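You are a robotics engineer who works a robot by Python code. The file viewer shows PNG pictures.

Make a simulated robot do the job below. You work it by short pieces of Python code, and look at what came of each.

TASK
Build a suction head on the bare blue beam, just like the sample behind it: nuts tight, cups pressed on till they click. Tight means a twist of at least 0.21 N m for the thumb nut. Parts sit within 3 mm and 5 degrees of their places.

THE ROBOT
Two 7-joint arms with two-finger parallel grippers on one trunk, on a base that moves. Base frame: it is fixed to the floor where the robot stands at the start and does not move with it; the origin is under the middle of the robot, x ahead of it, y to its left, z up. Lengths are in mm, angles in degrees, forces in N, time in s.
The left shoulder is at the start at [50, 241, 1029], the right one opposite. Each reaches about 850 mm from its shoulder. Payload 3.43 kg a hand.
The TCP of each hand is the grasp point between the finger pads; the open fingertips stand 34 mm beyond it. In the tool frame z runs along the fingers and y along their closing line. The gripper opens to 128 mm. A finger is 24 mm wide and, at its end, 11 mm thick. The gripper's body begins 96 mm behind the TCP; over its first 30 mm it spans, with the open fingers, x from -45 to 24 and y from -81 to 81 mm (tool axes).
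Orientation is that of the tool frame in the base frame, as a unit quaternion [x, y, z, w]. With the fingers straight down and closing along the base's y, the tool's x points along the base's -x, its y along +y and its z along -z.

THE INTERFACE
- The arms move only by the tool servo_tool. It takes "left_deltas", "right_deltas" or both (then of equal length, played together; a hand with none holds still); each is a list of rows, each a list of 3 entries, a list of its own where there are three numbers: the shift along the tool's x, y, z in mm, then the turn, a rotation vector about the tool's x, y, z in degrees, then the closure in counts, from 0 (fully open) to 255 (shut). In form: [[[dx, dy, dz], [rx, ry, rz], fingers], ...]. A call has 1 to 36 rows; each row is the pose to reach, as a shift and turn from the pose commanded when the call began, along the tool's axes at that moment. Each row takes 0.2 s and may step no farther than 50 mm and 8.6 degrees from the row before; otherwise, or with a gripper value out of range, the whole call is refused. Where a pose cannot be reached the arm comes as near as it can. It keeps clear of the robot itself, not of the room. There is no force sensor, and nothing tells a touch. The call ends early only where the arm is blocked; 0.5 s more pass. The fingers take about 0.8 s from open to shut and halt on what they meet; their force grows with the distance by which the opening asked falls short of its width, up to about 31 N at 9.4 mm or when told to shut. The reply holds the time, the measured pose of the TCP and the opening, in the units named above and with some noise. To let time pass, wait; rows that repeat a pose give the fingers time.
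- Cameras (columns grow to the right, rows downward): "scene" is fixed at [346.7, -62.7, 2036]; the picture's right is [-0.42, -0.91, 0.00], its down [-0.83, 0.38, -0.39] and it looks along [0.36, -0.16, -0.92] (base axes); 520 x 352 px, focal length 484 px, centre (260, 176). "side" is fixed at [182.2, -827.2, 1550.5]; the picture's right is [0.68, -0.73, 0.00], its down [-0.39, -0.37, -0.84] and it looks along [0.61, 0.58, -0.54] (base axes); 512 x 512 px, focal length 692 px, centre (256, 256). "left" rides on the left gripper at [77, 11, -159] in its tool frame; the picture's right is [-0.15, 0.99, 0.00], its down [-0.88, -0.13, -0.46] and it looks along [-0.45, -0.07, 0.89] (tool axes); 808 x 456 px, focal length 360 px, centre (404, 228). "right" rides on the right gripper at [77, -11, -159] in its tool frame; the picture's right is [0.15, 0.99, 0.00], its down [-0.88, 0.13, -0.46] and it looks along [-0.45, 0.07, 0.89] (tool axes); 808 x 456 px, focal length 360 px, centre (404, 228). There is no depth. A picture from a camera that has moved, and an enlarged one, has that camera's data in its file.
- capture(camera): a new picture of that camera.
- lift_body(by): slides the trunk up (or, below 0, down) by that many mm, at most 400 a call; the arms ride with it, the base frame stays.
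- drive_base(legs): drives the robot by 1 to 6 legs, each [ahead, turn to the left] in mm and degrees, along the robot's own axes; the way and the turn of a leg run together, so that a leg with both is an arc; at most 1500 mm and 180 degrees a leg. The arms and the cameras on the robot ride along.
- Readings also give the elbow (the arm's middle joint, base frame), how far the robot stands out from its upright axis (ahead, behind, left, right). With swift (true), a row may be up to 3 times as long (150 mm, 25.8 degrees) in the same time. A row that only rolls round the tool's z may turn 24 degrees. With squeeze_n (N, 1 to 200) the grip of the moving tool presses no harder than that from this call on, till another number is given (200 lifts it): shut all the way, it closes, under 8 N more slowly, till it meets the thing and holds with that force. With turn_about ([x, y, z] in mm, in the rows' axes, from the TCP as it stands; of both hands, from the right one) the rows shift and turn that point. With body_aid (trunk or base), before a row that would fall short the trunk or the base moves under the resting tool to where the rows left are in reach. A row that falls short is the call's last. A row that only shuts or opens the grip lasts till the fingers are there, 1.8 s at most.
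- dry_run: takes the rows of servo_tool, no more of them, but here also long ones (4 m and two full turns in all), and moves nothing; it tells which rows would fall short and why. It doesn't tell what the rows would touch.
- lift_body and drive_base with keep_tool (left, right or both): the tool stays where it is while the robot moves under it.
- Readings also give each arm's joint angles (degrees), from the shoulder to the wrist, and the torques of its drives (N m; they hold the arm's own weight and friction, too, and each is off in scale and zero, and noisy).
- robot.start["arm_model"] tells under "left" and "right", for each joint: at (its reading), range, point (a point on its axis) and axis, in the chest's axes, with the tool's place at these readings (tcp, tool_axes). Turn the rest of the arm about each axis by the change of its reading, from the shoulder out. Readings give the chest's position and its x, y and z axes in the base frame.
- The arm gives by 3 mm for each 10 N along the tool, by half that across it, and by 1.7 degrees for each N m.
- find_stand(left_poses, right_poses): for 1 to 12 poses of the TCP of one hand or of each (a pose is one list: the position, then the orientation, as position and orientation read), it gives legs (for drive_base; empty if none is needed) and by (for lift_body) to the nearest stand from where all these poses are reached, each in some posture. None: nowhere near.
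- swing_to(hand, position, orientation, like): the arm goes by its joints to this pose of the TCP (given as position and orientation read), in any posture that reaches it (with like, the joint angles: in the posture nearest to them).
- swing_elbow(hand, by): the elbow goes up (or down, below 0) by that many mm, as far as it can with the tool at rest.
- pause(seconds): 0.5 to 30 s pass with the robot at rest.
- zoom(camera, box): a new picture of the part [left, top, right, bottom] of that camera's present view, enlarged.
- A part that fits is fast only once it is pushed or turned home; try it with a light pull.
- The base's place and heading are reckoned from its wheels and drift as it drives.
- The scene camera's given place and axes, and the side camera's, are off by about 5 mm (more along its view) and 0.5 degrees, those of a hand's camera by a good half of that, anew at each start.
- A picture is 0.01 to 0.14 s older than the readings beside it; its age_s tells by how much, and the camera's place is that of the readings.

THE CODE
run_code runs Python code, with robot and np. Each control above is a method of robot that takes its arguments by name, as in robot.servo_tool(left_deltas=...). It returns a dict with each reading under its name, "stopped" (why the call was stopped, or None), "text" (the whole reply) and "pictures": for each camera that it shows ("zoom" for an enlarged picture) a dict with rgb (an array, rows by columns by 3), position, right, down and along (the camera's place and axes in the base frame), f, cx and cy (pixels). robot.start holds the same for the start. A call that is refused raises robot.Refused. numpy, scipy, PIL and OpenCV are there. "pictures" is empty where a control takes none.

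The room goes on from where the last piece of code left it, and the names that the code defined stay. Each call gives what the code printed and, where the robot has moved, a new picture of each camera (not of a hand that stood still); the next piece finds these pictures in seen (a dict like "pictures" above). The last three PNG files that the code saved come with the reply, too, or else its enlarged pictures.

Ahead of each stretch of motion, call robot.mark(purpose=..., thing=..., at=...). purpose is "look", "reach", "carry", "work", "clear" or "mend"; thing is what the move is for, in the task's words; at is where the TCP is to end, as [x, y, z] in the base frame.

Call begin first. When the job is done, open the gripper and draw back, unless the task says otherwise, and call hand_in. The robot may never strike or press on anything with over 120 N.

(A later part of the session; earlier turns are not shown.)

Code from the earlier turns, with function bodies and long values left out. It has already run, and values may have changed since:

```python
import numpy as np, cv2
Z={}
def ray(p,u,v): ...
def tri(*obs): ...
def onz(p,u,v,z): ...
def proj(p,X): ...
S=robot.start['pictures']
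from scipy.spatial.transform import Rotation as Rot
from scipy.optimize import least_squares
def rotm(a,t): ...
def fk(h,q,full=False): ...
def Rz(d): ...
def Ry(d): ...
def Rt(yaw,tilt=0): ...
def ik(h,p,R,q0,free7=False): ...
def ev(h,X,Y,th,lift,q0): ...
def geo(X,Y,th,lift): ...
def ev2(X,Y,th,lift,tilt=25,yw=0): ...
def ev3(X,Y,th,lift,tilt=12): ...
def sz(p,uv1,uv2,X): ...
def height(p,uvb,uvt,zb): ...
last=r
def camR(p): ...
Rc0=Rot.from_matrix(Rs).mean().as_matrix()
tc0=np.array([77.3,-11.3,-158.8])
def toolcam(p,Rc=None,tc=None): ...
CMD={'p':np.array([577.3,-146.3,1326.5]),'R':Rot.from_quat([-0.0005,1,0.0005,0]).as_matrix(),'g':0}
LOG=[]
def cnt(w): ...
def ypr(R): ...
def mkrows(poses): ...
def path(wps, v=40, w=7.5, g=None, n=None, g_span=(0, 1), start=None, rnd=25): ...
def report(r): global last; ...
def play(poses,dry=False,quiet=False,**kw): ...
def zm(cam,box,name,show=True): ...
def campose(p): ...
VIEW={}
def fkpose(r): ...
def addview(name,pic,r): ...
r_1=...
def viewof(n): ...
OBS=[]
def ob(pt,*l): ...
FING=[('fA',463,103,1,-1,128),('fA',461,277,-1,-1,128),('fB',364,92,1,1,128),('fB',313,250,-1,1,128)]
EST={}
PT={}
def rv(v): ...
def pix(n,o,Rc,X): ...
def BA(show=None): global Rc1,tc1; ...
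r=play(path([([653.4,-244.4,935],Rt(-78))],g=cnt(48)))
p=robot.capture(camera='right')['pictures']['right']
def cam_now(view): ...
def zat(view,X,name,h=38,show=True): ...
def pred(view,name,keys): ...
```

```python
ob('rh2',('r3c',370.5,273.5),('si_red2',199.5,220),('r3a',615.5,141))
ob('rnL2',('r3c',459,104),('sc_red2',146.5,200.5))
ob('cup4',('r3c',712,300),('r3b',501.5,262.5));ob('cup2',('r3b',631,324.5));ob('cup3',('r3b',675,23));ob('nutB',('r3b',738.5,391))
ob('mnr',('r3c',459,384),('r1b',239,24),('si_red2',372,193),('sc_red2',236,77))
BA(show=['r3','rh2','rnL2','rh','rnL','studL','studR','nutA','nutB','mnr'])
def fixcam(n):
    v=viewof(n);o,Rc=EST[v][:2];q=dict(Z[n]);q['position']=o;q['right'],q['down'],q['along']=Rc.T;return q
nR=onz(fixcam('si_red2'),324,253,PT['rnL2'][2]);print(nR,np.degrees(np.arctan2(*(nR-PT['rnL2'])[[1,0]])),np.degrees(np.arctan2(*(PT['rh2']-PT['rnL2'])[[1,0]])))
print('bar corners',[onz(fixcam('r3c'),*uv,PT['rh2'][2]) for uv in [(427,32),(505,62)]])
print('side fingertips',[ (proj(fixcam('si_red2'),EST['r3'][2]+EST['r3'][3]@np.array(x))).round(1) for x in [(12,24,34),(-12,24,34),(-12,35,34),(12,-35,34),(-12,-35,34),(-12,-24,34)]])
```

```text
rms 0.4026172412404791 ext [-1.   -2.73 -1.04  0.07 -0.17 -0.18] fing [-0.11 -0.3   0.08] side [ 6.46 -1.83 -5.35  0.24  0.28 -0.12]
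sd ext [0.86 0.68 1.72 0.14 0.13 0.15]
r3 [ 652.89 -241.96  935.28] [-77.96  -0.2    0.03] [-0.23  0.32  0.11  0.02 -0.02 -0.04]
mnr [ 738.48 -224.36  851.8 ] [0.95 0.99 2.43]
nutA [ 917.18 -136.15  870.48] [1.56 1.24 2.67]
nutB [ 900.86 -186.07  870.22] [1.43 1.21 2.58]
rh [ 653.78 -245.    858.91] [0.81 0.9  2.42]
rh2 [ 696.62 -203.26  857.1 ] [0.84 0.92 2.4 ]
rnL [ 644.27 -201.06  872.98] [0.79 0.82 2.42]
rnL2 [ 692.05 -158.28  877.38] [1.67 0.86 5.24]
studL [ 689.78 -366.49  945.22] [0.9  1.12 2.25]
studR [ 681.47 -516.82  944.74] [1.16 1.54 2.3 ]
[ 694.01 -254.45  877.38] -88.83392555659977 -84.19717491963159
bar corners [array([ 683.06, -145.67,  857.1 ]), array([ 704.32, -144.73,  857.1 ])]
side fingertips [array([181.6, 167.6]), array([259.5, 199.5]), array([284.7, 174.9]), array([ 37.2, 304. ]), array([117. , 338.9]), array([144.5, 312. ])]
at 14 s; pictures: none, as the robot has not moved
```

```python
TOBS=[('r3','si_red2',192,178,(11.5,23.7,34),2.5),('r3','si_red2',268,210,(-11.5,23.7,34),2.5),('r3','si_red2',150,326,(-11.5,-23.7,34),2.5)]
SAMEZ=[('rh2','rh',0),('rnL2','rnL',0),('rnR','rnL',0),('nutA','nutB',0),('studL','studR',0),('cup1','cup2',0),('cup3','cup2',0),('cup4','cup2',0),('wnN','rnL',0),('wnF','rnL',0),('wh','rh',0),('h1','h4',0),('h2','h4',0),('h3','h4',0),('mnr','mnl',0),('mfr','mnl',0),('mfl','mnl',0)]
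def BA(show=None):
    global Rc1,tc1
    names=sorted({o[0] for o in OBS});vs=list(VIEW)
    for k in names:
        if k not in PT: PT[k]=tri(*[(Z[n],u,v) for pt,n,u,v in OBS if pt==k])[0]
    x0=np.r_[np.zeros(6+12+3+6*len(vs)),np.concatenate([PT[k] for k in names])];o0=21+6*len(vs)
    vo={n:viewof(n) for n in [o[1] for o in OBS]+[o[1] for o in TOBS]}
    FR={c:camR(S[c]) for c in('side','scene')}
    def cams(x):
        Rc=rv(x[3:6])@Rc0;tc=tc0+x[:3];C={}
        for j,c in enumerate(('side','scene')): C[c]=(S[c]['position']+x[6+6*j:9+6*j],rv(x[9+6*j:12+6*j])@FR[c])
        for j,v in enumerate(vs):
            p=VIEW[v][0]+x[21+6*j:24+6*j];R=rv(x[24+6*j:27+6*j])@VIEW[v][1];C[v]=(p+R@tc,R@Rc,p,R)
        return Rc,tc,C
    def f(x):
        Rc,tc,C=cams(x);X=dict(zip(names,x[o0:].reshape(-1,3)));res=[]
        for pt,n,u,v in OBS: res.append((pix(n,*C[vo[n]][:2],X[pt])-(u,v))/1.0)
        for vw,n,u,v,tp,sg in TOBS: res.append((pix(n,*C[vo[n]][:2],C[vw][2]+C[vw][3]@np.array(tp))-(u,v))/sg)
        for n,u,v,sx,sy,w in FING: res.append((pix(n,tc,Rc,np.array([sx*(11.5+x[18]),sy*(w/2+x[19]),34+x[20]]))-(u,v))/(Z[n]['f']/1000*2))
        res.append(np.array([(X[a][2]-X[b][2]-d)/.4 for a,b,d in SAMEZ if a in X and b in X]))
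        res+=[x[:3]/2.5,x[3:6]/.3,x[6:9]/10,x[9:12]/.6,x[12:15]/10,x[15:18]/.6,x[18:21]/[1,1,.5]]
        res.append((x[21:o0].reshape(-1,6)/[.7,.7,.7,.12,.12,.12]).ravel())
        return np.concatenate(res)
    s=least_squares(f,x0,loss='soft_l1',f_scale=2.0,x_scale='jac',max_nfev=15);x=s.x
    Rc1,tc1,C=cams(x);EST.update(C);PT.update(zip(names,x[o0:].reshape(-1,3)))
    e=s.fun[:2*len(OBS)].reshape(-1,2);print('rms',np.sqrt((e**2).mean()),'ext',x[:6],'fing',x[18:21],'side',x[6:12])
    print('tobs',s.fun[2*len(OBS):2*len(OBS)+2*len(TOBS)])
    sd=np.sqrt(np.diag(np.linalg.inv(s.jac.T@s.jac)));print('sd ext',sd[:6])
    for o,ee in zip(OBS,e):
        if np.abs(ee).max()>2.5: print('  out',o,ee)
    for j,v in enumerate(vs):
        if show is None or v in show: print(v,EST[v][2],ypr(EST[v][3]),x[21+6*j:27+6*j])
    for j,k in enumerate(names):
        if show is None or k in show: print(k,PT[k],sd[o0+3*j:o0+3*j+3])
BA()
nR=onz(fixcam('si_red2'),324,253,PT['rnL2'][2]);print(nR,np.degrees(np.arctan2(*(nR-PT['rnL2'])[[1,0]])),np.degrees(np.arctan2(*(PT['rh2']-PT['rnL2'])[[1,0]])))
print('bar corners',[onz(fixcam('r3c'),*uv,PT['rh2'][2]) for uv in [(427,32),(505,62),(345,424)]])
```

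```text
rms 0.7016605327603868 ext [-0.48 -1.61 -1.49  0.08 -0.07 -0.08] fing [-0.04 -0.03  0.68] side [ 0.87 -0.3  -1.11 -0.05  0.04 -0.12]
tobs [-1.78 -1.27 -2.35 -1.75 -0.07 -3.74]
sd ext [0.7  0.62 1.   0.11 0.13 0.16]
  out ('rh2', 'si_red2', 199.5, 220) [ 2.67 -4.17]
r1 [ 578.01 -146.09 1327.37] [0.33 0.1  0.07] [ 0.63  0.11  0.49 -0.03 -0.07  0.18]
r2 [ 631.43 -220.52 1074.68] [-61.53  -0.16  -0.11] [-0.31 -0.43  0.03 -0.11 -0.01  0.09]
r3 [ 652.4  -242.63  934.22] [-77.77  -0.23   0.25] [-0.71 -0.35 -0.96  0.1  -0.22  0.15]
cup1 [841.91 -97.5  872.67] [1.2  1.03 1.21]
cup2 [ 839.19 -177.68  872.63] [1.09 0.92 1.16]
cup3 [782.13 -95.3  872.68] [1.03 0.92 1.21]
cup4 [ 779.   -175.28  872.54] [0.96 0.8  1.19]
h1 [ 687.62 -404.43  922.79] [0.94 0.9  1.14]
h2 [ 686.2  -428.64  922.86] [0.98 0.95 1.14]
h3 [ 684.96 -452.87  922.76] [1.03 1.   1.14]
h4 [ 683.74 -477.01  922.82] [1.07 1.06 1.12]
mfl [943.76 -51.69 852.41] [1.58 1.32 1.27]
mfr [ 937.52 -230.86  852.23] [1.45 1.19 1.26]
mnl [744.3  -44.48 852.24] [1.06 0.97 1.22]
mnr [ 738.52 -223.48  852.08] [0.85 0.75 1.19]
nutA [ 917.32 -135.21  871.32] [1.35 1.15 1.23]
nutB [ 900.87 -185.28  871.19] [1.27 1.06 1.23]
rh [ 653.64 -244.07  858.61] [0.72 0.67 1.14]
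rh2 [ 696.51 -202.49  858.16] [0.81 0.7  1.21]
rnL [ 643.9  -200.07  873.02] [0.7  0.65 1.13]
rnL2 [ 693.74 -157.53  873.27] [0.82 0.73 1.21]
rnR [ 662.96 -288.29  872.84] [0.74 0.7  1.13]
scL [ 655.89 -392.01  857.96] [0.88 0.9  1.22]
scR [ 650.94 -486.55  857.42] [1.11 1.1  1.31]
studL [ 689.66 -365.41  945.67] [0.81 0.81 1.02]
studR [ 681.79 -516.17  945.27] [1.15 1.13 1.09]
wh [977.07  26.19 859.15] [1.79 1.53 1.24]
wnF [1043.56   21.89  873.44] [2.   1.7  1.21]
wnN [908.37  28.11 874.9 ] [1.61 1.37 1.31]
[ 696.93 -249.9   873.27] -88.02183507559526 -86.47404630955617
bar corners [array([ 683.08, -145.25,  858.16]), array([ 704.24, -144.27,  858.16]), array([ 710.07, -245.16,  858.16])]
at 14 s; pictures: none, as the robot has not moved
```

```python
r=robot.pause(seconds=0.5);report(r)
zm('right',[430,25,580,215],'r3d');zm('side',[150,320,240,400],'si_red3')
for a,b in(('r3c','r3d'),('si_red2','si_red3')):
    A=Z[a]['rgb'].astype(np.float32);B=Z[b]['rgb'].astype(np.float32)
    for nm,(u,v) in ({'hole':(370,273),'cup':(712,300),'finger':(60,360)} if a=='r3c' else {'hole':(200,220),'mat':(372,193),'finger':(124,335)}).items():
        t=A[v-30:v+30,u-30:u+30];res=cv2.matchTemplate(B[max(0,v-50):v+50,u-50:u+50],t,cv2.TM_CCOEFF_NORMED);print(a,nm,np.array(cv2.minMaxLoc(res)[3])-20)
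print(Z['r3d']['position'],Z['r3c']['position'],Z['r3a']['position'],Z['si_red3']['cx'],Z['si_red3']['cy'],Z['si_red3']['f'])
```

```text
t 14.1 cmd [ 653.4 -244.4  935. ] [-78.  -0.   0.] | meas [ 653.1 -242.   934. ] [-77.82  -0.09  -0.07] w 47.9
   q [117.2, 59.8, -124.3, 130.5, -86.3, 73.4, -35.8] tq [9.27, -3.07, 5.12, -0.64, 0.02, -0.03, 0.01] chest [310.9, 0.9, 1188.9] elbow [518.1, -498.4, 1255.5] stopped None
r3c hole [ 3 -1]
r3c cup [0 0]
r3c finger [0 0]
si_red2 hole [ 0 -8]
si_red2 mat [0 0]
si_red2 finger [0 0]
[ 625.  -169.6 1094.4] [ 625.2 -169.6 1094.3] [ 625.2 -169.6 1094.3] 603.0 -335.6 3934.5
at 14 s; pictures: scene, side, r3d.png, si_red3.png
```

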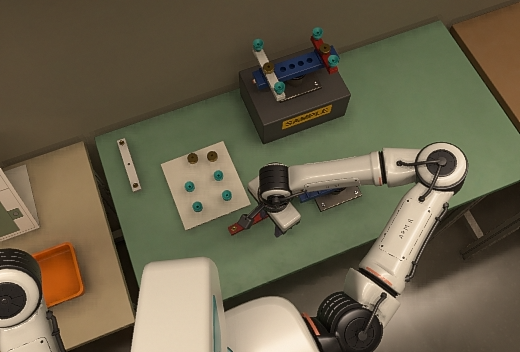

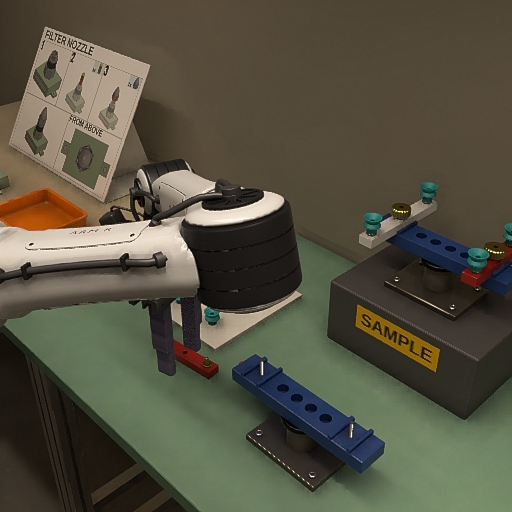

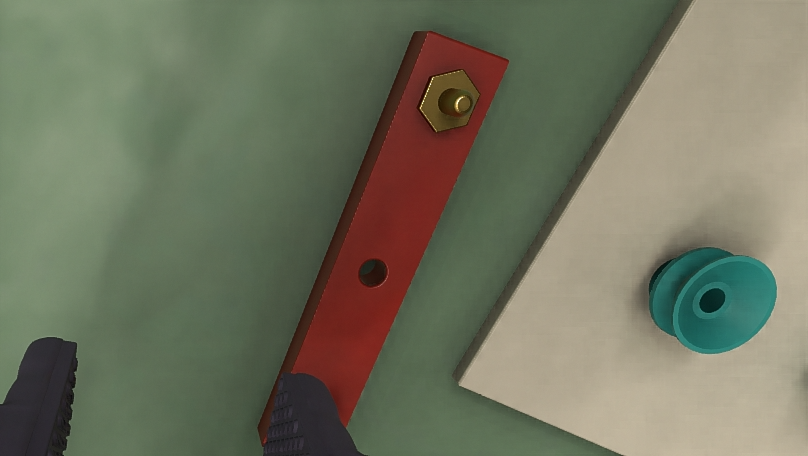

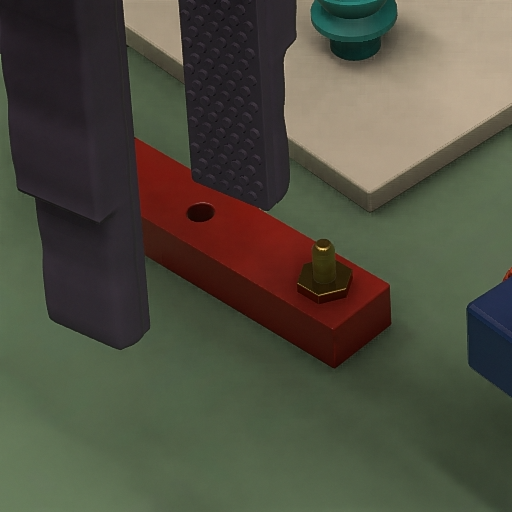

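```python
r=robot.pause(seconds=1.0);report(r)
zm('right',[430,25,580,215],'r3e',False);zm('side',[150,320,240,400],'si_red4',False)
def shift(a,b,u,v,h=30,s=20):
    A=Z[a]['rgb'].astype(np.float32);B=Z[b]['rgb'].astype(np.float32);u=int(round(u));v=int(round(v))
    res=cv2.matchTemplate(B[v-h-s:v+h+s,u-h-s:u+h+s],A[v-h:v+h,u-h:u+h],cv2.TM_CCOEFF_NORMED);_,mx,_,(i,j)=cv2.minMaxLoc(res)
    sub=lambda a,b,c:(a-c)/(2*(a-2*b+c))
    try: return np.array([i-s+sub(*res[j,i-1:i+2]),j-s+sub(*res[j-1:j+2,i])])
    except Exception: return np.array([i-s,j-s])
print(shift('r3d','r3e',373,273),shift('r3d','r3e',460,103),shift('si_red3','si_red4',200,212),shift('si_red3','si_red4',324,270))
```

```text
t 15.1 cmd [ 653.4 -244.4  935. ] [-78.  -0.   0.] | meas [ 653.2 -242.   934. ] [-77.82  -0.09  -0.07] w 47.9
   q [117.2, 59.8, -124.3, 130.5, -86.3, 73.4, -35.8] tq [8.81, -3.52, 5.12, -0.66, 0.02, -0.02, 0.01] chest [310.9, 0.9, 1188.9] elbow [518.1, -498.4, 1255.5] stopped None
[-0.01 -0.02] [ 0.01 -0.02] [-0.01  0.  ] [ 0. -0.]
at 15 s; pictures: scene, side, 063_zoom.png, 064_zoom.png
```

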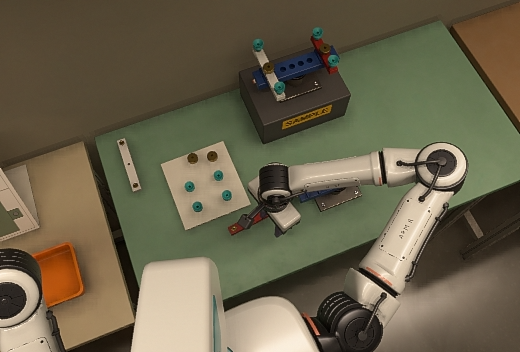

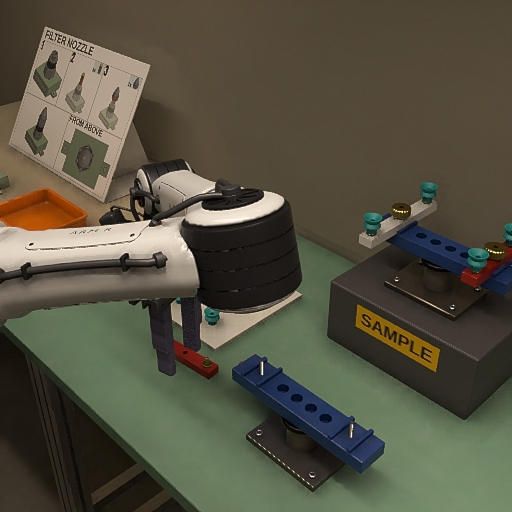

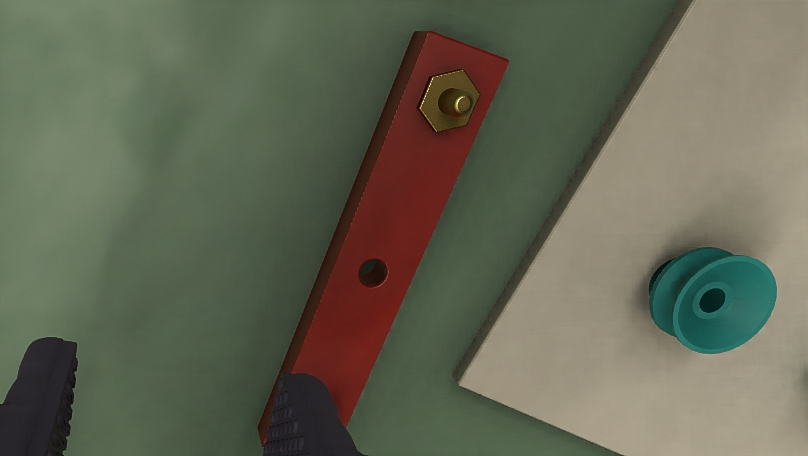

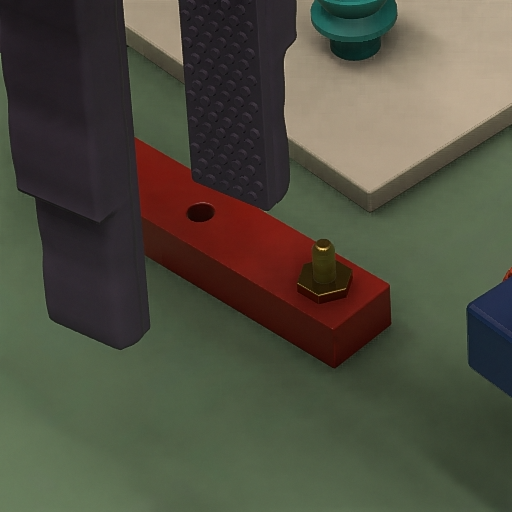

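```python
OBS[:]=[o for o in OBS if o[0] not in('rh2','rnL2')]
ob('rh2',('r3e',373.3,272.5),('si_red4',200.5,211.5))
zm('scene',[215,190,295,255],'sc_red3',False)
d=shift('sc_red2','sc_red3',147,208,h=15,s=15);print(d)
ob('rnL2',('r3e',462,103),('sc_red3',146.5+d[0],200.5+d[1]))
BA(show=['r3','rh2','rnL2','rh','rnL','studL','studR','nutA','nutB','mnr'])
nR=onz(fixcam('si_red4'),323.5,244.5,PT['rnL2'][2]);print(nR,np.degrees(np.arctan2(*(nR-PT['rnL2'])[[1,0]])),np.degrees(np.arctan2(*(PT['rh2']-PT['rnL2'])[[1,0]])))
print('table z', PT['rh2'][2]-height(fixcam('si_red4'),(334,367),(333,331),845.5))
for L in LOG: print(L['cp'],ypr(L['cR']),fkpose(L['r'])[0],ypr(fkpose(L['r'])[1]))
```

```text
[-1.43 -0.9 ]
rms 0.3800472956152734 ext [-0.33 -3.13 -2.67  0.02 -0.18 -0.25] fing [-0.02  0.2   0.  ] side [ 7.03  4.01 -3.33  0.08  0.24 -0.13]
tobs [-0.51  0.69 -0.91  0.27  0.94 -1.39]
sd ext [0.65 0.51 0.9  0.11 0.12 0.15]
r3 [ 653.11 -242.2   935.3 ] [-77.91  -0.2    0.06] [-0.    0.08  0.12  0.02 -0.05  0.  ]
mnr [ 737.34 -223.35  855.6 ] [0.73 0.68 0.94]
nutA [ 915.31 -135.39  873.88] [1.19 1.05 0.97]
nutB [ 898.94 -185.16  873.84] [1.11 0.97 0.96]
rh [ 652.75 -244.03  862.87] [0.61 0.6  0.88]
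rh2 [ 696.04 -201.76  862.87] [0.67 0.64 0.89]
rnL [ 643.24 -200.34  876.86] [0.59 0.58 0.87]
rnL2 [ 693.11 -157.31  876.88] [0.7  0.66 0.96]
studL [ 688.54 -364.7   949.08] [0.71 0.73 0.81]
studR [ 680.28 -514.23  948.95] [1.03 1.03 0.87]
[ 698.28 -247.14  876.88] -86.70053121086319 -86.22470850817386
table z 850.4928179835437
[ 632. -222. 1075.] [-62.  -0.   0.] [ 631.69 -220.98 1074.69] [-61.62  -0.2   -0.15]
[ 653.4 -244.4  935. ] [-78.  -0.   0.] [ 653.41 -242.58  936.7 ] [-77.96  -0.2    0.02]
[ 653.4 -244.4  935. ] [-78.  -0.   0.] [ 653.37 -242.32  937.16] [-77.86  -0.19   0.09]
[ 653.4 -244.4  935. ] [-78.  -0.   0.] [ 653.37 -242.32  937.16] [-77.86  -0.19   0.09]
at 15 s; pictures: 066_zoom.png
```

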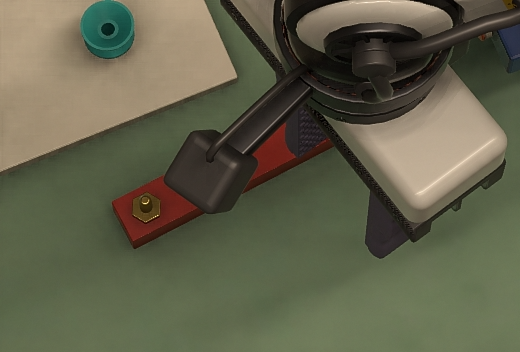

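```python
CMD['p']=EST['r3'][2].copy();CMD['R']=EST['r3'][3].copy()
robot.mark(purpose='reach',thing='red bar',at=[696,-202,890])
r=play(path([([696.1,-201.8,925],Rt(-86.5)),([696.1,-201.8,890],Rt(-86.5))],v=25,g=cnt(40),rnd=12))
p=robot.capture(camera='right')['pictures']['right'];addview('r4',p,r)
zat('r4',PT['rh2'],'r4a',h=100);pred('r4','r4a',['rh2','rnL2',nR])
zm('right',[500,0,808,300],'r4b');pred('r4','r4b',['cup4','cup2','mnr','nutB'])
```

```text
t 17.2 cmd [ 696.1 -201.8  890. ] [-86.5  -0.    0. ] | meas [ 698.4 -203.6  891.7] [-86.35  -0.08  -0.08] w 45.0
   q [107.6, 47.0, -123.1, 119.3, -89.0, 66.8, -24.7] tq [10.89, -2.38, 5.51, -0.67, 0.04, -0.03, 0.03] chest [310.9, 0.9, 1188.9] elbow [579.5, -454.4, 1241.1] stopped None
Traceback (most recent call last):
  File "code26", line 6, in <module>
    zat('r4',PT['rh2'],'r4a',h=100);pred('r4','r4a',['rh2','rnL2',nR])
                                    ~~~~^^^^^^^^^^^^^^^^^^^^^^^^^^^^^^
  File "code19", line 13, in pred
    print(name,{k:np.round(proj(c,PT[k] if isinstance(k,str) else k),1).tolist() for k in keys})
                ^^^^^^^^^^^^^^^^^^^^^^^^^^^^^^^^^^^^^^^^^^^^^^^^^^^^^^^^^^^^^^^^
TypeError: unhashable type: 'numpy.ndarray'
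at 17 s; pictures: scene, right, side, r4a.png
```

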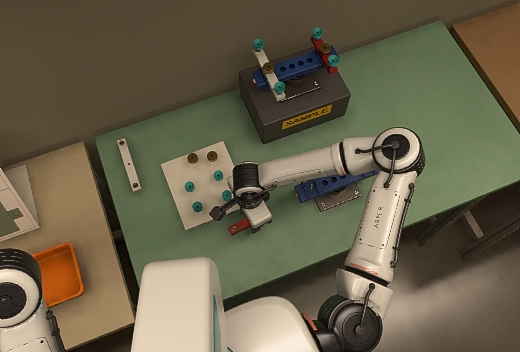

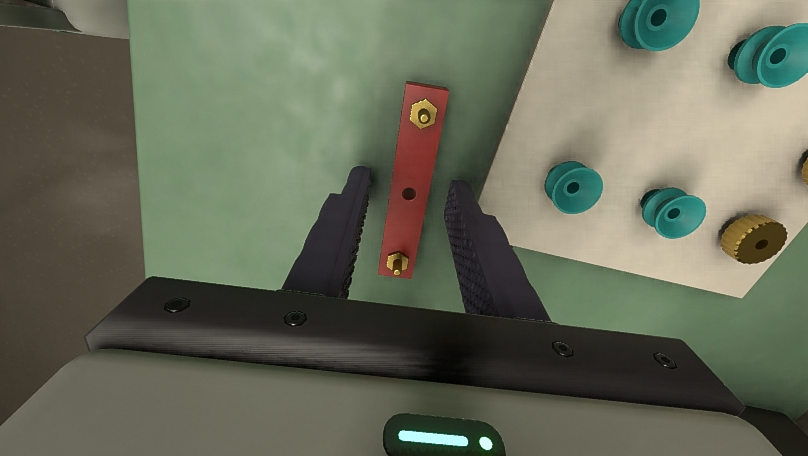

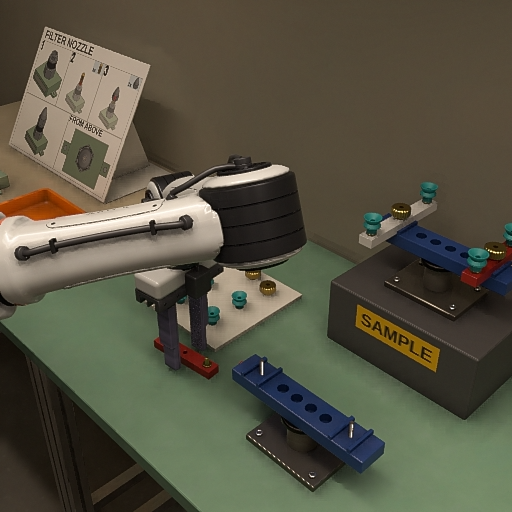

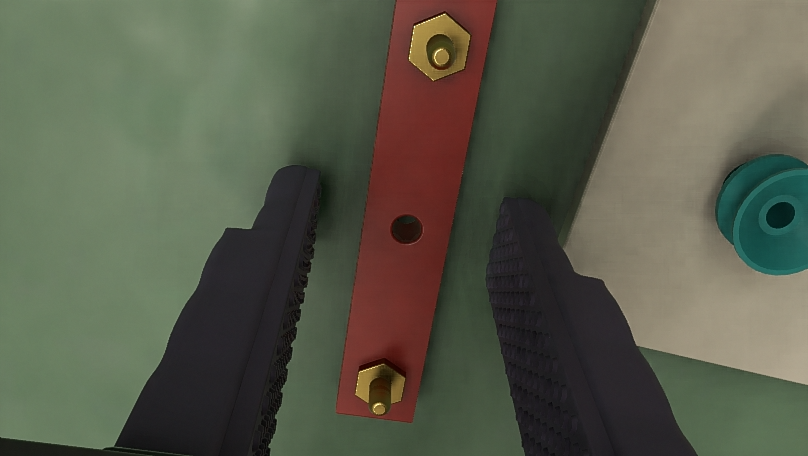

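```python
def pred(view,name,keys):
    c=cam_now(view);c.update(f=Z[name]['f'],cx=Z[name]['cx'],cy=Z[name]['cy'])
    print(name,[(k if isinstance(k,str) else i,np.round(proj(c,PT[k] if isinstance(k,str) else k),1).tolist()) for i,k in enumerate(keys)])
def intool(view,X): return EST[view][3].T@(np.array(X)-EST[view][2])
ob('rh2',('r4a',407,229));ob('rnL2',('r4a',442,57));ob('rnR2',('r4a',379.5,408),('si_red4',323.5,244.5));ob('cup4',('r4a',780.5,214.5))
SAMEZ.append(('rnR2','rnL2',0))
zm('right',[500,0,808,300],'r4b');pred('r4','r4b',['cup4','cup2','cup3','nutB'])
zm('side',[145,315,225,395],'si_g1')
```

```text
r4b [('cup4', [448.0, 284.7]), ('cup2', [601.2, 324.1]), ('cup3', [577.3, 26.0]), ('nutB', [735.0, 370.8])]
at 17 s; pictures: r4b.png, si_g1.png
```

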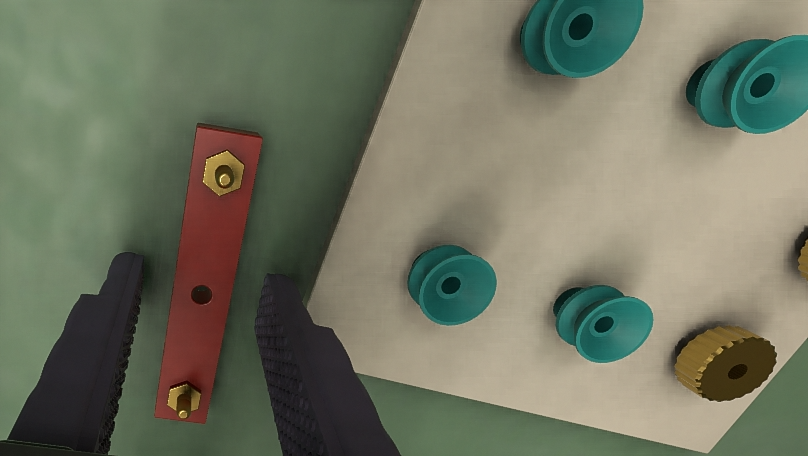

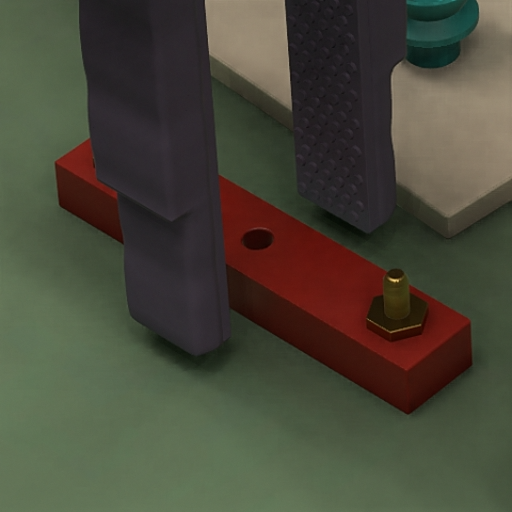

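```python
ob('cup4',('r4b',451,285));ob('cup2',('r4b',604,324.5));ob('cup3',('r4b',581,26.5));ob('cup1',('r4b',762.5,85.5));ob('nutB',('r4b',737.5,371.5));ob('mfr',('r4b',708,452))
ob('rh2',('si_g1',257.5,238));ob('rnR2',('si_g1',395.5,273))
TOBS+=[('r4','si_g1',298,194,(11.5,22.4,34),2.5),('r4','si_g1',370,234,(-11.5,22.4,34),2.5)]
BA(show=['r3','r4','rh2','rnL2','rnR2','studL','studR'])
for k in('rh2','rnL2','rnR2'): print(k,intool('r4',PT[k]))
```

```text
rms 0.9073148692063756 ext [ 0.11 -3.09 -4.27  0.07 -0.13 -0.22] fing [0.07 0.7  0.03] side [ 2.56  1.57 -0.59 -0.02  0.07 -0.1 ]
tobs [-0.23  0.65 -0.79  0.22  1.27 -1.85 -0.57 -0.67 -1.46 -0.73]
sd ext [0.6  0.48 0.77 0.1  0.12 0.15]
  out ('wnN', 'r1b', 583.5, 323) [0.74 3.2 ]
  out ('wnN', 'r2d', 744, 241) [10.91 -0.28]
r3 [ 652.9  -242.47  935.1 ] [-77.9   -0.17   0.05] [-0.22 -0.19 -0.08 -0.01 -0.05  0.01]
r4 [ 696.33 -203.74  890.41] [-86.35  -0.08  -0.07] [-0.73 -0.26 -1.04 -0.04  0.01  0.05]
rh2 [ 695.93 -201.78  862.37] [0.54 0.51 0.72]
rnL2 [ 693.28 -157.    876.35] [0.56 0.54 0.75]
rnR2 [ 698.59 -246.79  876.26] [0.55 0.56 0.72]
studL [ 688.49 -365.32  949.13] [0.66 0.64 0.69]
studR [ 680.34 -515.59  949.03] [1.   0.94 0.76]
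rh2 [ 1.93 -0.23 28.05]
rnL2 [46.82 -0.05 14.13]
rnR2 [-43.13  -0.46  14.09]
at 17 s; pictures: none, as the robot has not moved
```

```python
SAMEZ[:]=[s for s in SAMEZ if s[0] not in('wnN','wnF','wh')]+[('wnF','wnN',0)]
r=play([(CMD['p'],CMD['R'],255)])
zm('right',[232,93,586,293],'g1',False)
print(r['right_grip_width'])
pp=path([([696,-204,950],Rt(-80)),([690,-290,1020],Rt(-45)),([684,-445,1015],Rt(-3.1))],v=35)
play(pp+path([([681,-516,995],Rt(-3.1)),([681,-516,965],Rt(-3.1))],start=pp[-1]),dry=True)
if 17<r['right_grip_width']<23:
    robot.mark(purpose='carry',thing='red bar',at=[682,-516,967])
    r=play(pp)
```

```text
t 17.8 cmd [ 696.1 -201.8  890. ] [-86.5  -0.    0. ] | meas [ 698.5 -203.7  891.6] [-86.35  -0.08  -0.08] w 21.2
   q [107.5, 47.0, -123.1, 119.3, -89.0, 66.8, -24.7] tq [10.83, -2.05, 5.46, -0.46, 0.08, -0.03, -0.04] chest [310.9, 0.9, 1188.9] elbow [579.5, -454.4, 1241.1] stopped None
21.2
19 every row is in reach
t 21.1 cmd [ 684. -445. 1015.] [-3.1 -0.   0. ] | meas [ 684.8 -445.7 1016. ] [-3.44 -0.1  -0.35] w 21.2
   q [123.6, 84.8, -113.6, 108.7, -84.3, 98.6, -152.7] tq [7.12, -7.23, 6.05, -0.82, -0.09, -0.08, -0.02] chest [310.8, 0.8, 1188.7] elbow [407.5, -545.3, 1206.1] stopped None
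at 21 s; pictures: scene, right, side, 074_zoom.png
```

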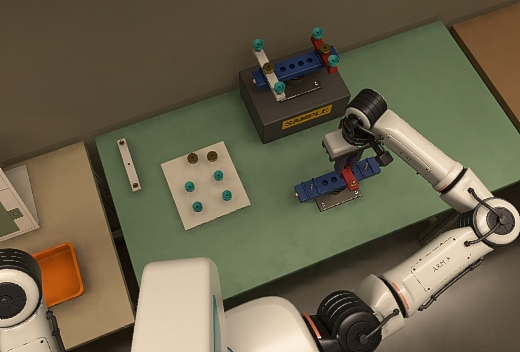

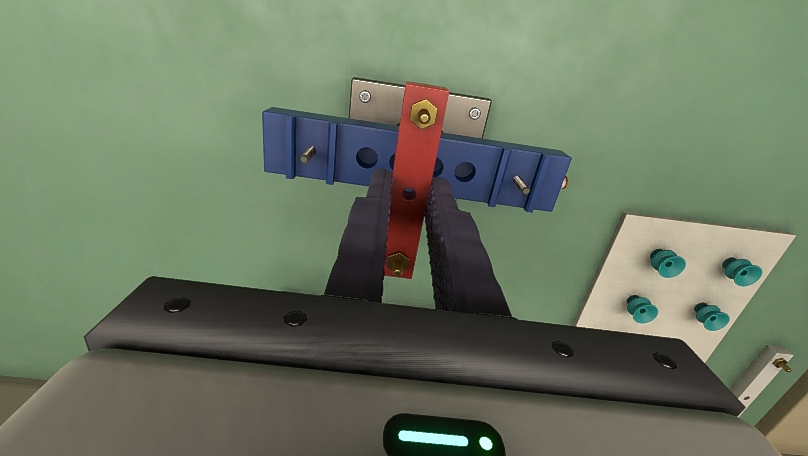

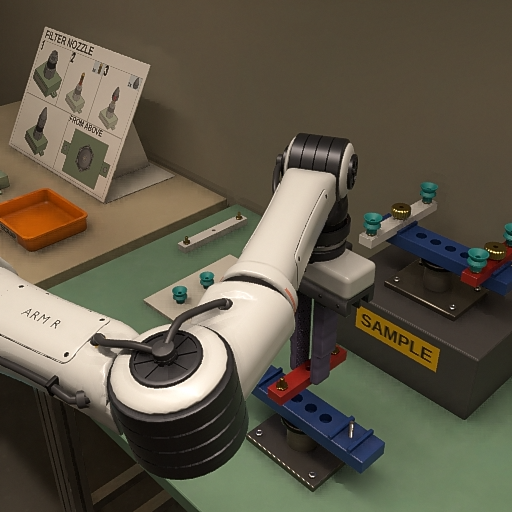

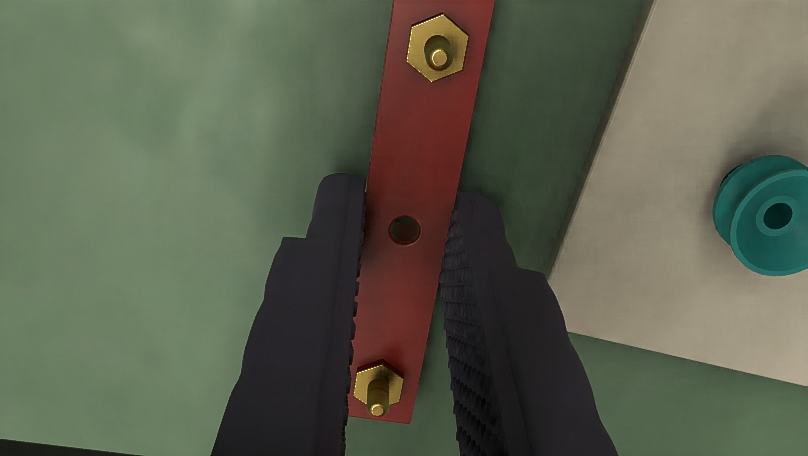

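```python
p=robot.capture(camera='right')['pictures']['right'];addview('r5',p,last)
zm('right',[250,85,420,195],'r5a');zm('right',[420,100,590,220],'r5b');zm('right',[330,70,490,290],'r5c')
pred('r5','r5a',['studR','h4','scR']);pred('r5','r5b',['studL','h1','scL'])
```

```text
r5a [('studR', [275.5, 308.6]), ('h4', [534.6, 303.4]), ('scR', [527.0, 49.9])]
r5b [('studL', [483.3, 345.4]), ('h1', [252.6, 274.5]), ('scL', [289.2, 53.6])]
at 21 s; pictures: r5a.png, r5b.png, r5c.png
```

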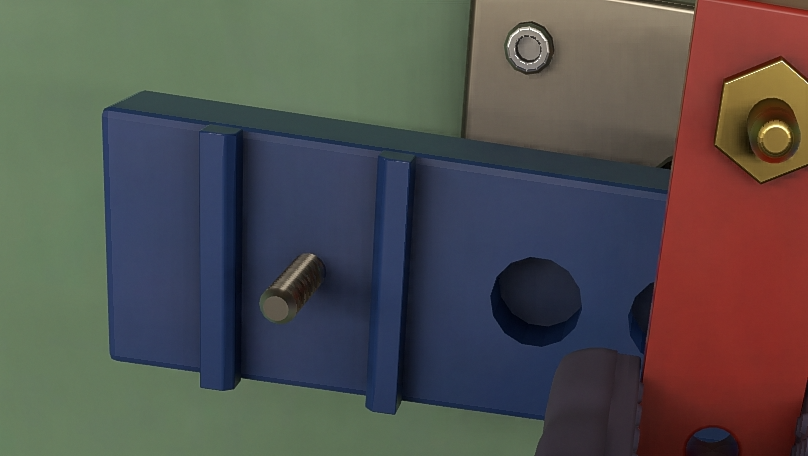

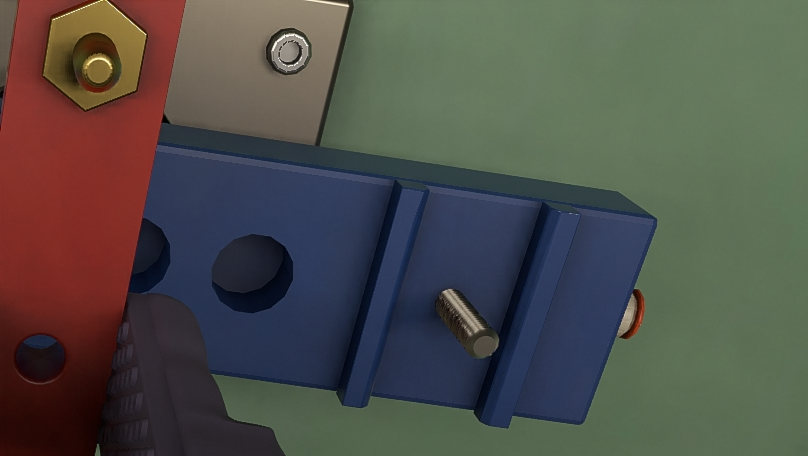

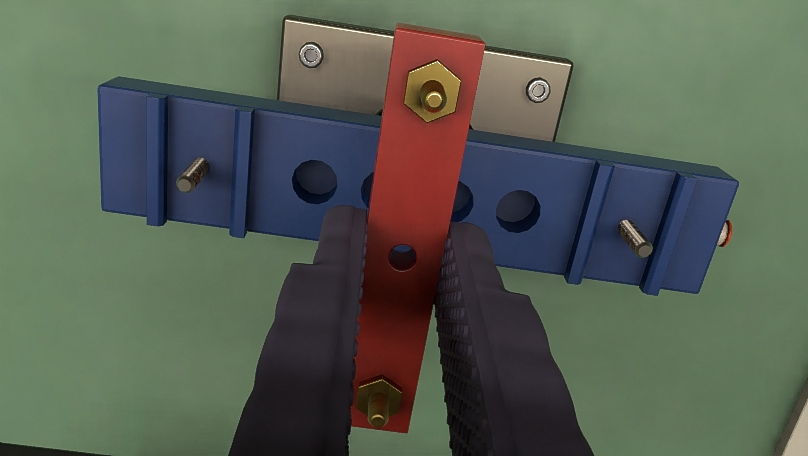

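```python
zm('right',[600,200,808,420],'r5d');zm('side',[255,335,395,475],'si_5')
pred('r5','r5d',['cup1','cup2','cup3','cup4','mnr','mnl','wnN','wh'])
```

```text
r5d [('cup1', [614.1, 246.2]), ('cup2', [467.6, 230.4]), ('cup3', [678.3, 151.8]), ('cup4', [521.4, 133.3]), ('mnr', [432.3, 30.9]), ('mnl', [783.4, 72.1]), ('wnN', [774.5, 356.5]), ('wh', [684.9, 412.5])]
at 21 s; pictures: r5d.png, si_5.png
```

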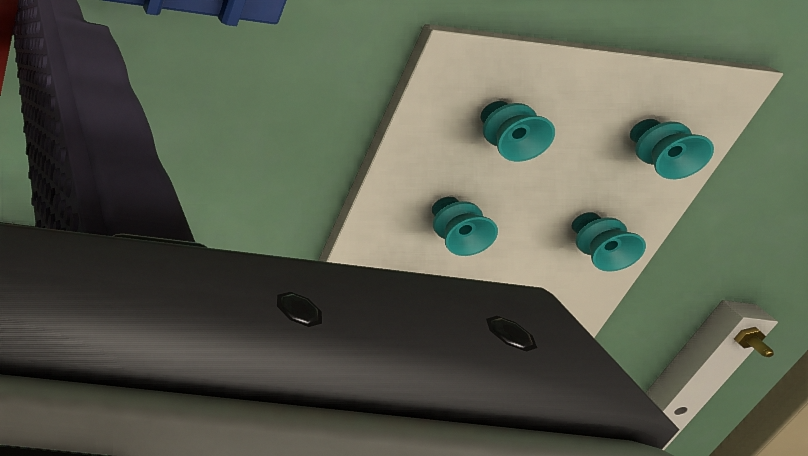

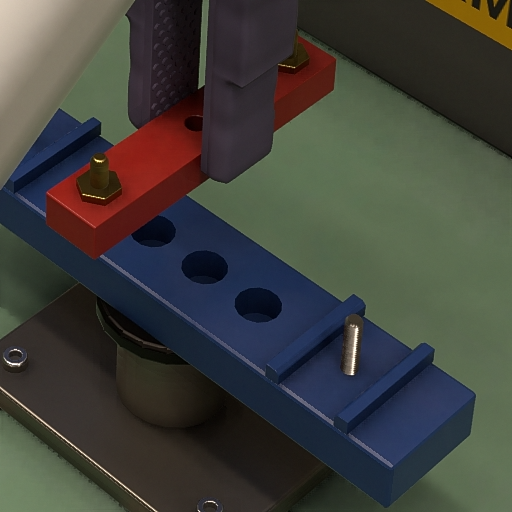

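```python
ob('studR',('r5a',276,307.5));ob('h4',('r5a',536,301.5));ob('scR',('r5a',529.5,47.5))
ob('studL',('r5b',484.5,345.5));ob('h1',('r5b',252.5,273.5));ob('scL',('r5b',289.5,51))
ob('cup1',('r5d',611.5,245));ob('cup2',('r5d',465.5,229.5));ob('cup3',('r5d',675,151));ob('cup4',('r5d',519.5,132.5));ob('mnr',('r5d',431,30));ob('mnl',('r5d',782,72));ob('wh',('r5d',681,410.5));ob('wnN',('r5d',771,354.5))
def BA(show=None):
    global Rc1,tc1
    names=sorted({o[0] for o in OBS});vs=list(VIEW);allv=['side','scene']+vs
    for k in names:
        if k not in PT: PT[k]=tri(*[(Z[n],u,v) for pt,n,u,v in OBS if pt==k])[0]
    x0=np.r_[np.zeros(21+6*len(vs)),np.concatenate([PT[k] for k in names])];o0=21+6*len(vs)
    def pack(l): return (np.array([[Z[n]['f'],Z[n]['cx'],Z[n]['cy']] for n,u,v in l]),np.array([[u,v] for n,u,v in l],float))
    K1,U1=pack([o[1:] for o in OBS]);iv=np.array([allv.index(viewof(o[1])) for o in OBS]);ip=np.array([names.index(o[0]) for o in OBS])
    K2,U2=pack([o[1:4] for o in TOBS]);iv2=np.array([allv.index(viewof(o[1])) for o in TOBS]);it2=np.array([vs.index(o[0]) for o in TOBS]);TP=np.array([o[4] for o in TOBS],float);SG=np.array([o[5] for o in TOBS])[:,None]
    K3,U3=pack([o[:3] for o in FING]);FS=np.array([o[3:] for o in FING],float)
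    sz_=[(names.index(a),names.index(b),d) for a,b,d in SAMEZ if a in names and b in names];sa,sb,sd_=map(np.array,zip(*sz_))
    P0=np.array([S['side']['position'],S['scene']['position']]+[VIEW[v][0] for v in vs]);RR0=np.array([camR(S['side']),camR(S['scene'])]+[VIEW[v][1] for v in vs])
    def pj(d,K): return K[:,1:]+K[:,:1]*d[:,:2]/d[:,2:]
    def cams(x):
        Rc=rv(x[3:6])@Rc0;tc=tc0+x[:3];D=np.r_[x[6:18],x[21:o0]].reshape(-1,6)
        Pp=P0+D[:,:3];Rr=rv(D[:,3:])@RR0;O=Pp.copy();Q=Rr.copy();O[2:]+=Rr[2:]@tc;Q[2:]=Rr[2:]@Rc
        return Rc,tc,Pp,Rr,O,Q
    def f(x):
        Rc,tc,Pp,Rr,O,Q=cams(x);X=x[o0:].reshape(-1,3)
        r1=pj(np.einsum('nji,nj->ni',Q[iv],X[ip]-O[iv]),K1)-U1
        W=Pp[2+it2]+np.einsum('nij,nj->ni',Rr[2+it2],TP)
        r2=(pj(np.einsum('nji,nj->ni',Q[iv2],W-O[iv2]),K2)-U2)/SG
        Fp=np.c_[FS[:,0]*(11.5+x[18]),FS[:,1]*(FS[:,2]/2+x[19]),np.full(len(FS),34+x[20])]
        r3=(pj((Fp-tc)@Rc,K3)-U3)/(K3[:,:1]/500)
        return np.concatenate([r1.ravel(),r2.ravel(),r3.ravel(),(X[sa,2]-X[sb,2]-sd_)/.4,x[:3]/2.5,x[3:6]/.3,x[6:9]/10,x[9:12]/.6,x[12:15]/10,x[15:18]/.6,x[18:21]/[1,1,.5],(x[21:o0].reshape(-1,6)/[.7,.7,.7,.12,.12,.12]).ravel()])
    s=least_squares(f,x0,x_scale='jac',max_nfev=20);s=least_squares(f,s.x,loss='soft_l1',f_scale=2.0,x_scale='jac',max_nfev=20);x=s.x
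    Rc1,tc1,Pp,Rr,O,Q=cams(x)
    for j,v in enumerate(allv): EST[v]=(O[j],Q[j],Pp[j],Rr[j])
    PT.update(zip(names,x[o0:].reshape(-1,3)))
    e=s.fun[:2*len(OBS)].reshape(-1,2);print('rms %.2f'%np.sqrt((e**2).mean()),'ext',x[:6],'fing',x[18:21],'side',x[6:12])
    sd=np.sqrt(np.diag(np.linalg.inv(s.jac.T@s.jac)))
    for o,ee in zip(OBS,e):
        if np.abs(ee).max()>2.5: print('  out',o,ee)
    for j,v in enumerate(vs):
        if show is None or v in show: print(v,EST[v][2],ypr(EST[v][3]),x[21+6*j:27+6*j])
    for j,k in enumerate(names):
        if show is None or k in show: print(k,PT[k],sd[o0+3*j:o0+3*j+3])
BA()
def tcam(n): return toolcam(Z[n],Rc1,tc1)
def fixcam(n):
    v=viewof(n);o,Rc=EST[v][:2];q=dict(Z[n]);q['position']=o;q['right'],q['down'],q['along']=Rc.T;return q
for k in('rh2','rnL2','rnR2'): print(k,intool('r4',PT[k]))
print('held',onz(tcam('r5b'),40.5,358.5,28),onz(tcam('r5c'),402.5,257.5,28),onz(tcam('r5a'),774.5,137,14),onz(tcam('r5b'),97.5,69,14),onz(tcam('r5c'),377,420,14))
x,e=tri((fixcam('r5b'),97.5,69),(fixcam('si_5'),99,157));print('near nipple in tool',intool('r5',x),e)
```

```text
rms 0.39 ext [ 0.28 -3.3  -3.36 -0.01 -0.27 -0.24] fing [ 0.03  0.46 -0.01] side [ 5.46  3.65 -2.56  0.06  0.17 -0.17]
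r1 [ 577.54 -145.99 1326.84] [ 0.17 -0.02  0.09] [ 0.16  0.21 -0.04 -0.01  0.05  0.02]
r2 [ 631.6  -220.38 1074.65] [-61.66  -0.22  -0.05] [-0.14 -0.29  0.01 -0.03 -0.03 -0.04]
r3 [ 653.37 -242.32  935.47] [-77.94  -0.18   0.03] [ 0.25 -0.05  0.29  0.   -0.02 -0.03]
r4 [ 696.67 -203.84  891.01] [-86.39  -0.12  -0.08] [-0.38 -0.36 -0.44 -0.    0.02  0.02]
r5 [ 684.5  -445.35 1016.43] [-3.33 -0.05 -0.29] [ 0.11  0.49  0.19  0.04 -0.04  0.04]
cup1 [841.02 -98.05 876.03] [0.79 0.67 0.78]
cup2 [ 838.12 -177.72  875.99] [0.67 0.59 0.71]
cup3 [781.39 -95.71 875.95] [0.69 0.61 0.76]
cup4 [ 778.32 -175.34  875.88] [0.58 0.51 0.71]
h1 [ 686.45 -403.7   926.98] [0.54 0.51 0.72]
h2 [ 685.   -427.64  927.11] [0.62 0.58 0.73]
h3 [ 683.73 -451.7   927.02] [0.65 0.6  0.73]
h4 [ 682.45 -475.61  927.08] [0.63 0.6  0.7 ]
mfl [942.46 -52.23 856.25] [1.12 0.9  0.87]
mfr [ 936.09 -230.72  856.19] [0.93 0.77 0.84]
mnl [743.46 -45.2  856.18] [0.75 0.69 0.78]
mnr [ 737.68 -223.46  856.05] [0.53 0.48 0.72]
nutA [ 915.96 -135.39  874.47] [0.89 0.76 0.85]
nutB [ 899.5  -185.24  874.42] [0.8  0.68 0.81]
rh [ 652.99 -244.03  863.18] [0.44 0.44 0.63]
rh2 [ 696.28 -201.8   863.24] [0.48 0.46 0.63]
rnL [ 643.5  -200.26  877.08] [0.45 0.45 0.63]
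rnL2 [ 693.61 -157.24  877.01] [0.52 0.49 0.66]
rnR [ 662.24 -288.03  877.08] [0.45 0.45 0.65]
rnR2 [ 698.93 -246.63  876.98] [0.47 0.48 0.64]
scL [ 655.11 -391.17  862.45] [0.52 0.52 0.74]
scR [ 649.88 -484.71  862.3 ] [0.65 0.64 0.88]
studL [ 688.65 -364.82  949.57] [0.46 0.46 0.61]
studR [ 680.41 -514.56  949.36] [0.68 0.65 0.67]
wh [975.42  25.05 863.29] [1.31 1.08 1.15]
wnF [1041.29   20.56  877.76] [1.47 1.19 1.11]
wnN [907.65  27.71 877.99] [1.15 0.94 1.04]
rh2 [ 2.   -0.23 27.77]
rnL2 [46.67 -0.1  14.09]
rnR2 [-42.87  -0.42  13.94]
held [ 1.52 -0.07 28.  ] [ 1.58 -0.13 28.  ] [46.78 -0.14 14.  ] [46.73 -0.15 14.  ] [-43.05  -0.64  14.  ]
near nipple in tool [46.76 -0.15 13.86] [0.01730625712013721, 0.017306257120112238]
at 21 s; pictures: none, as the robot has not moved
```

```python
ERR={'p':np.zeros(3),'R':np.eye(3)}
def seterr(view):
    ERR['p']=EST[view][2]-CMD['p'];ERR['R']=EST[view][3]@CMD['R'].T
    print('err',ERR['p'],np.degrees(Rot.from_matrix(ERR['R']).as_rotvec()))
def aim(p,R): return (np.array(p,float)-ERR['p'],ERR['R'].T@R)
def snap(name):
    p=robot.capture(camera='right')['pictures']['right'];addview(name,p,last);Z[name+'z']=p;return p
seterr('r5')
HB=np.array([1.75,-0.25,40.4]);Rp=Rt(-2.85)
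tp=PT['studR']+[0,0,4]-Rp@HB;print(tp)
r=play(path([aim(tp+[0,8,8],Rp),aim(tp,Rp)],v=22,rnd=10))
snap('r6')
zm('right',[310,100,510,240],'r6a');pred('r6','r6a',['h4','h3','studR']);zm('right',[440,70,660,240],'r6b');pred('r6','r6b',['h4','h3','h2','h1','scR','scL','studL'])
zm('side',[305,385,395,475],'si_6')
```

```text
err [ 0.5  -0.35  1.43] [-0.29  0.07 -0.23]
[ 682.17 -514.39  993.76]
t 22.8 cmd [ 681.67 -514.04  992.33] [-2.62  0.05  0.29] | meas [ 684.3 -515.   994.6] [-2.75 -0.    0.  ] w 21.2
   q [120.4, 88.8, -113.2, 99.3, -88.4, 97.1, -166.5] tq [6.44, -6.71, 6.44, -0.54, -0.1, -0.09, -0.04] chest [310.9, 0.8, 1188.7] elbow [389.1, -549.7, 1190.0] stopped None
r6a [('h4', [588.2, 252.8]), ('h3', [700.8, 269.8]), ('studR', [402.8, 262.3])]
r6b [('h4', [180.2, 288.7]), ('h3', [272.9, 302.6]), ('h2', [365.0, 316.7]), ('h1', [454.9, 330.8]), ('scR', [136.1, 106.7]), ('scL', [441.0, 157.7]), ('studL', [649.9, 390.5])]
at 23 s; pictures: scene, right, side, r6a.png, r6b.png, si_6.png
```

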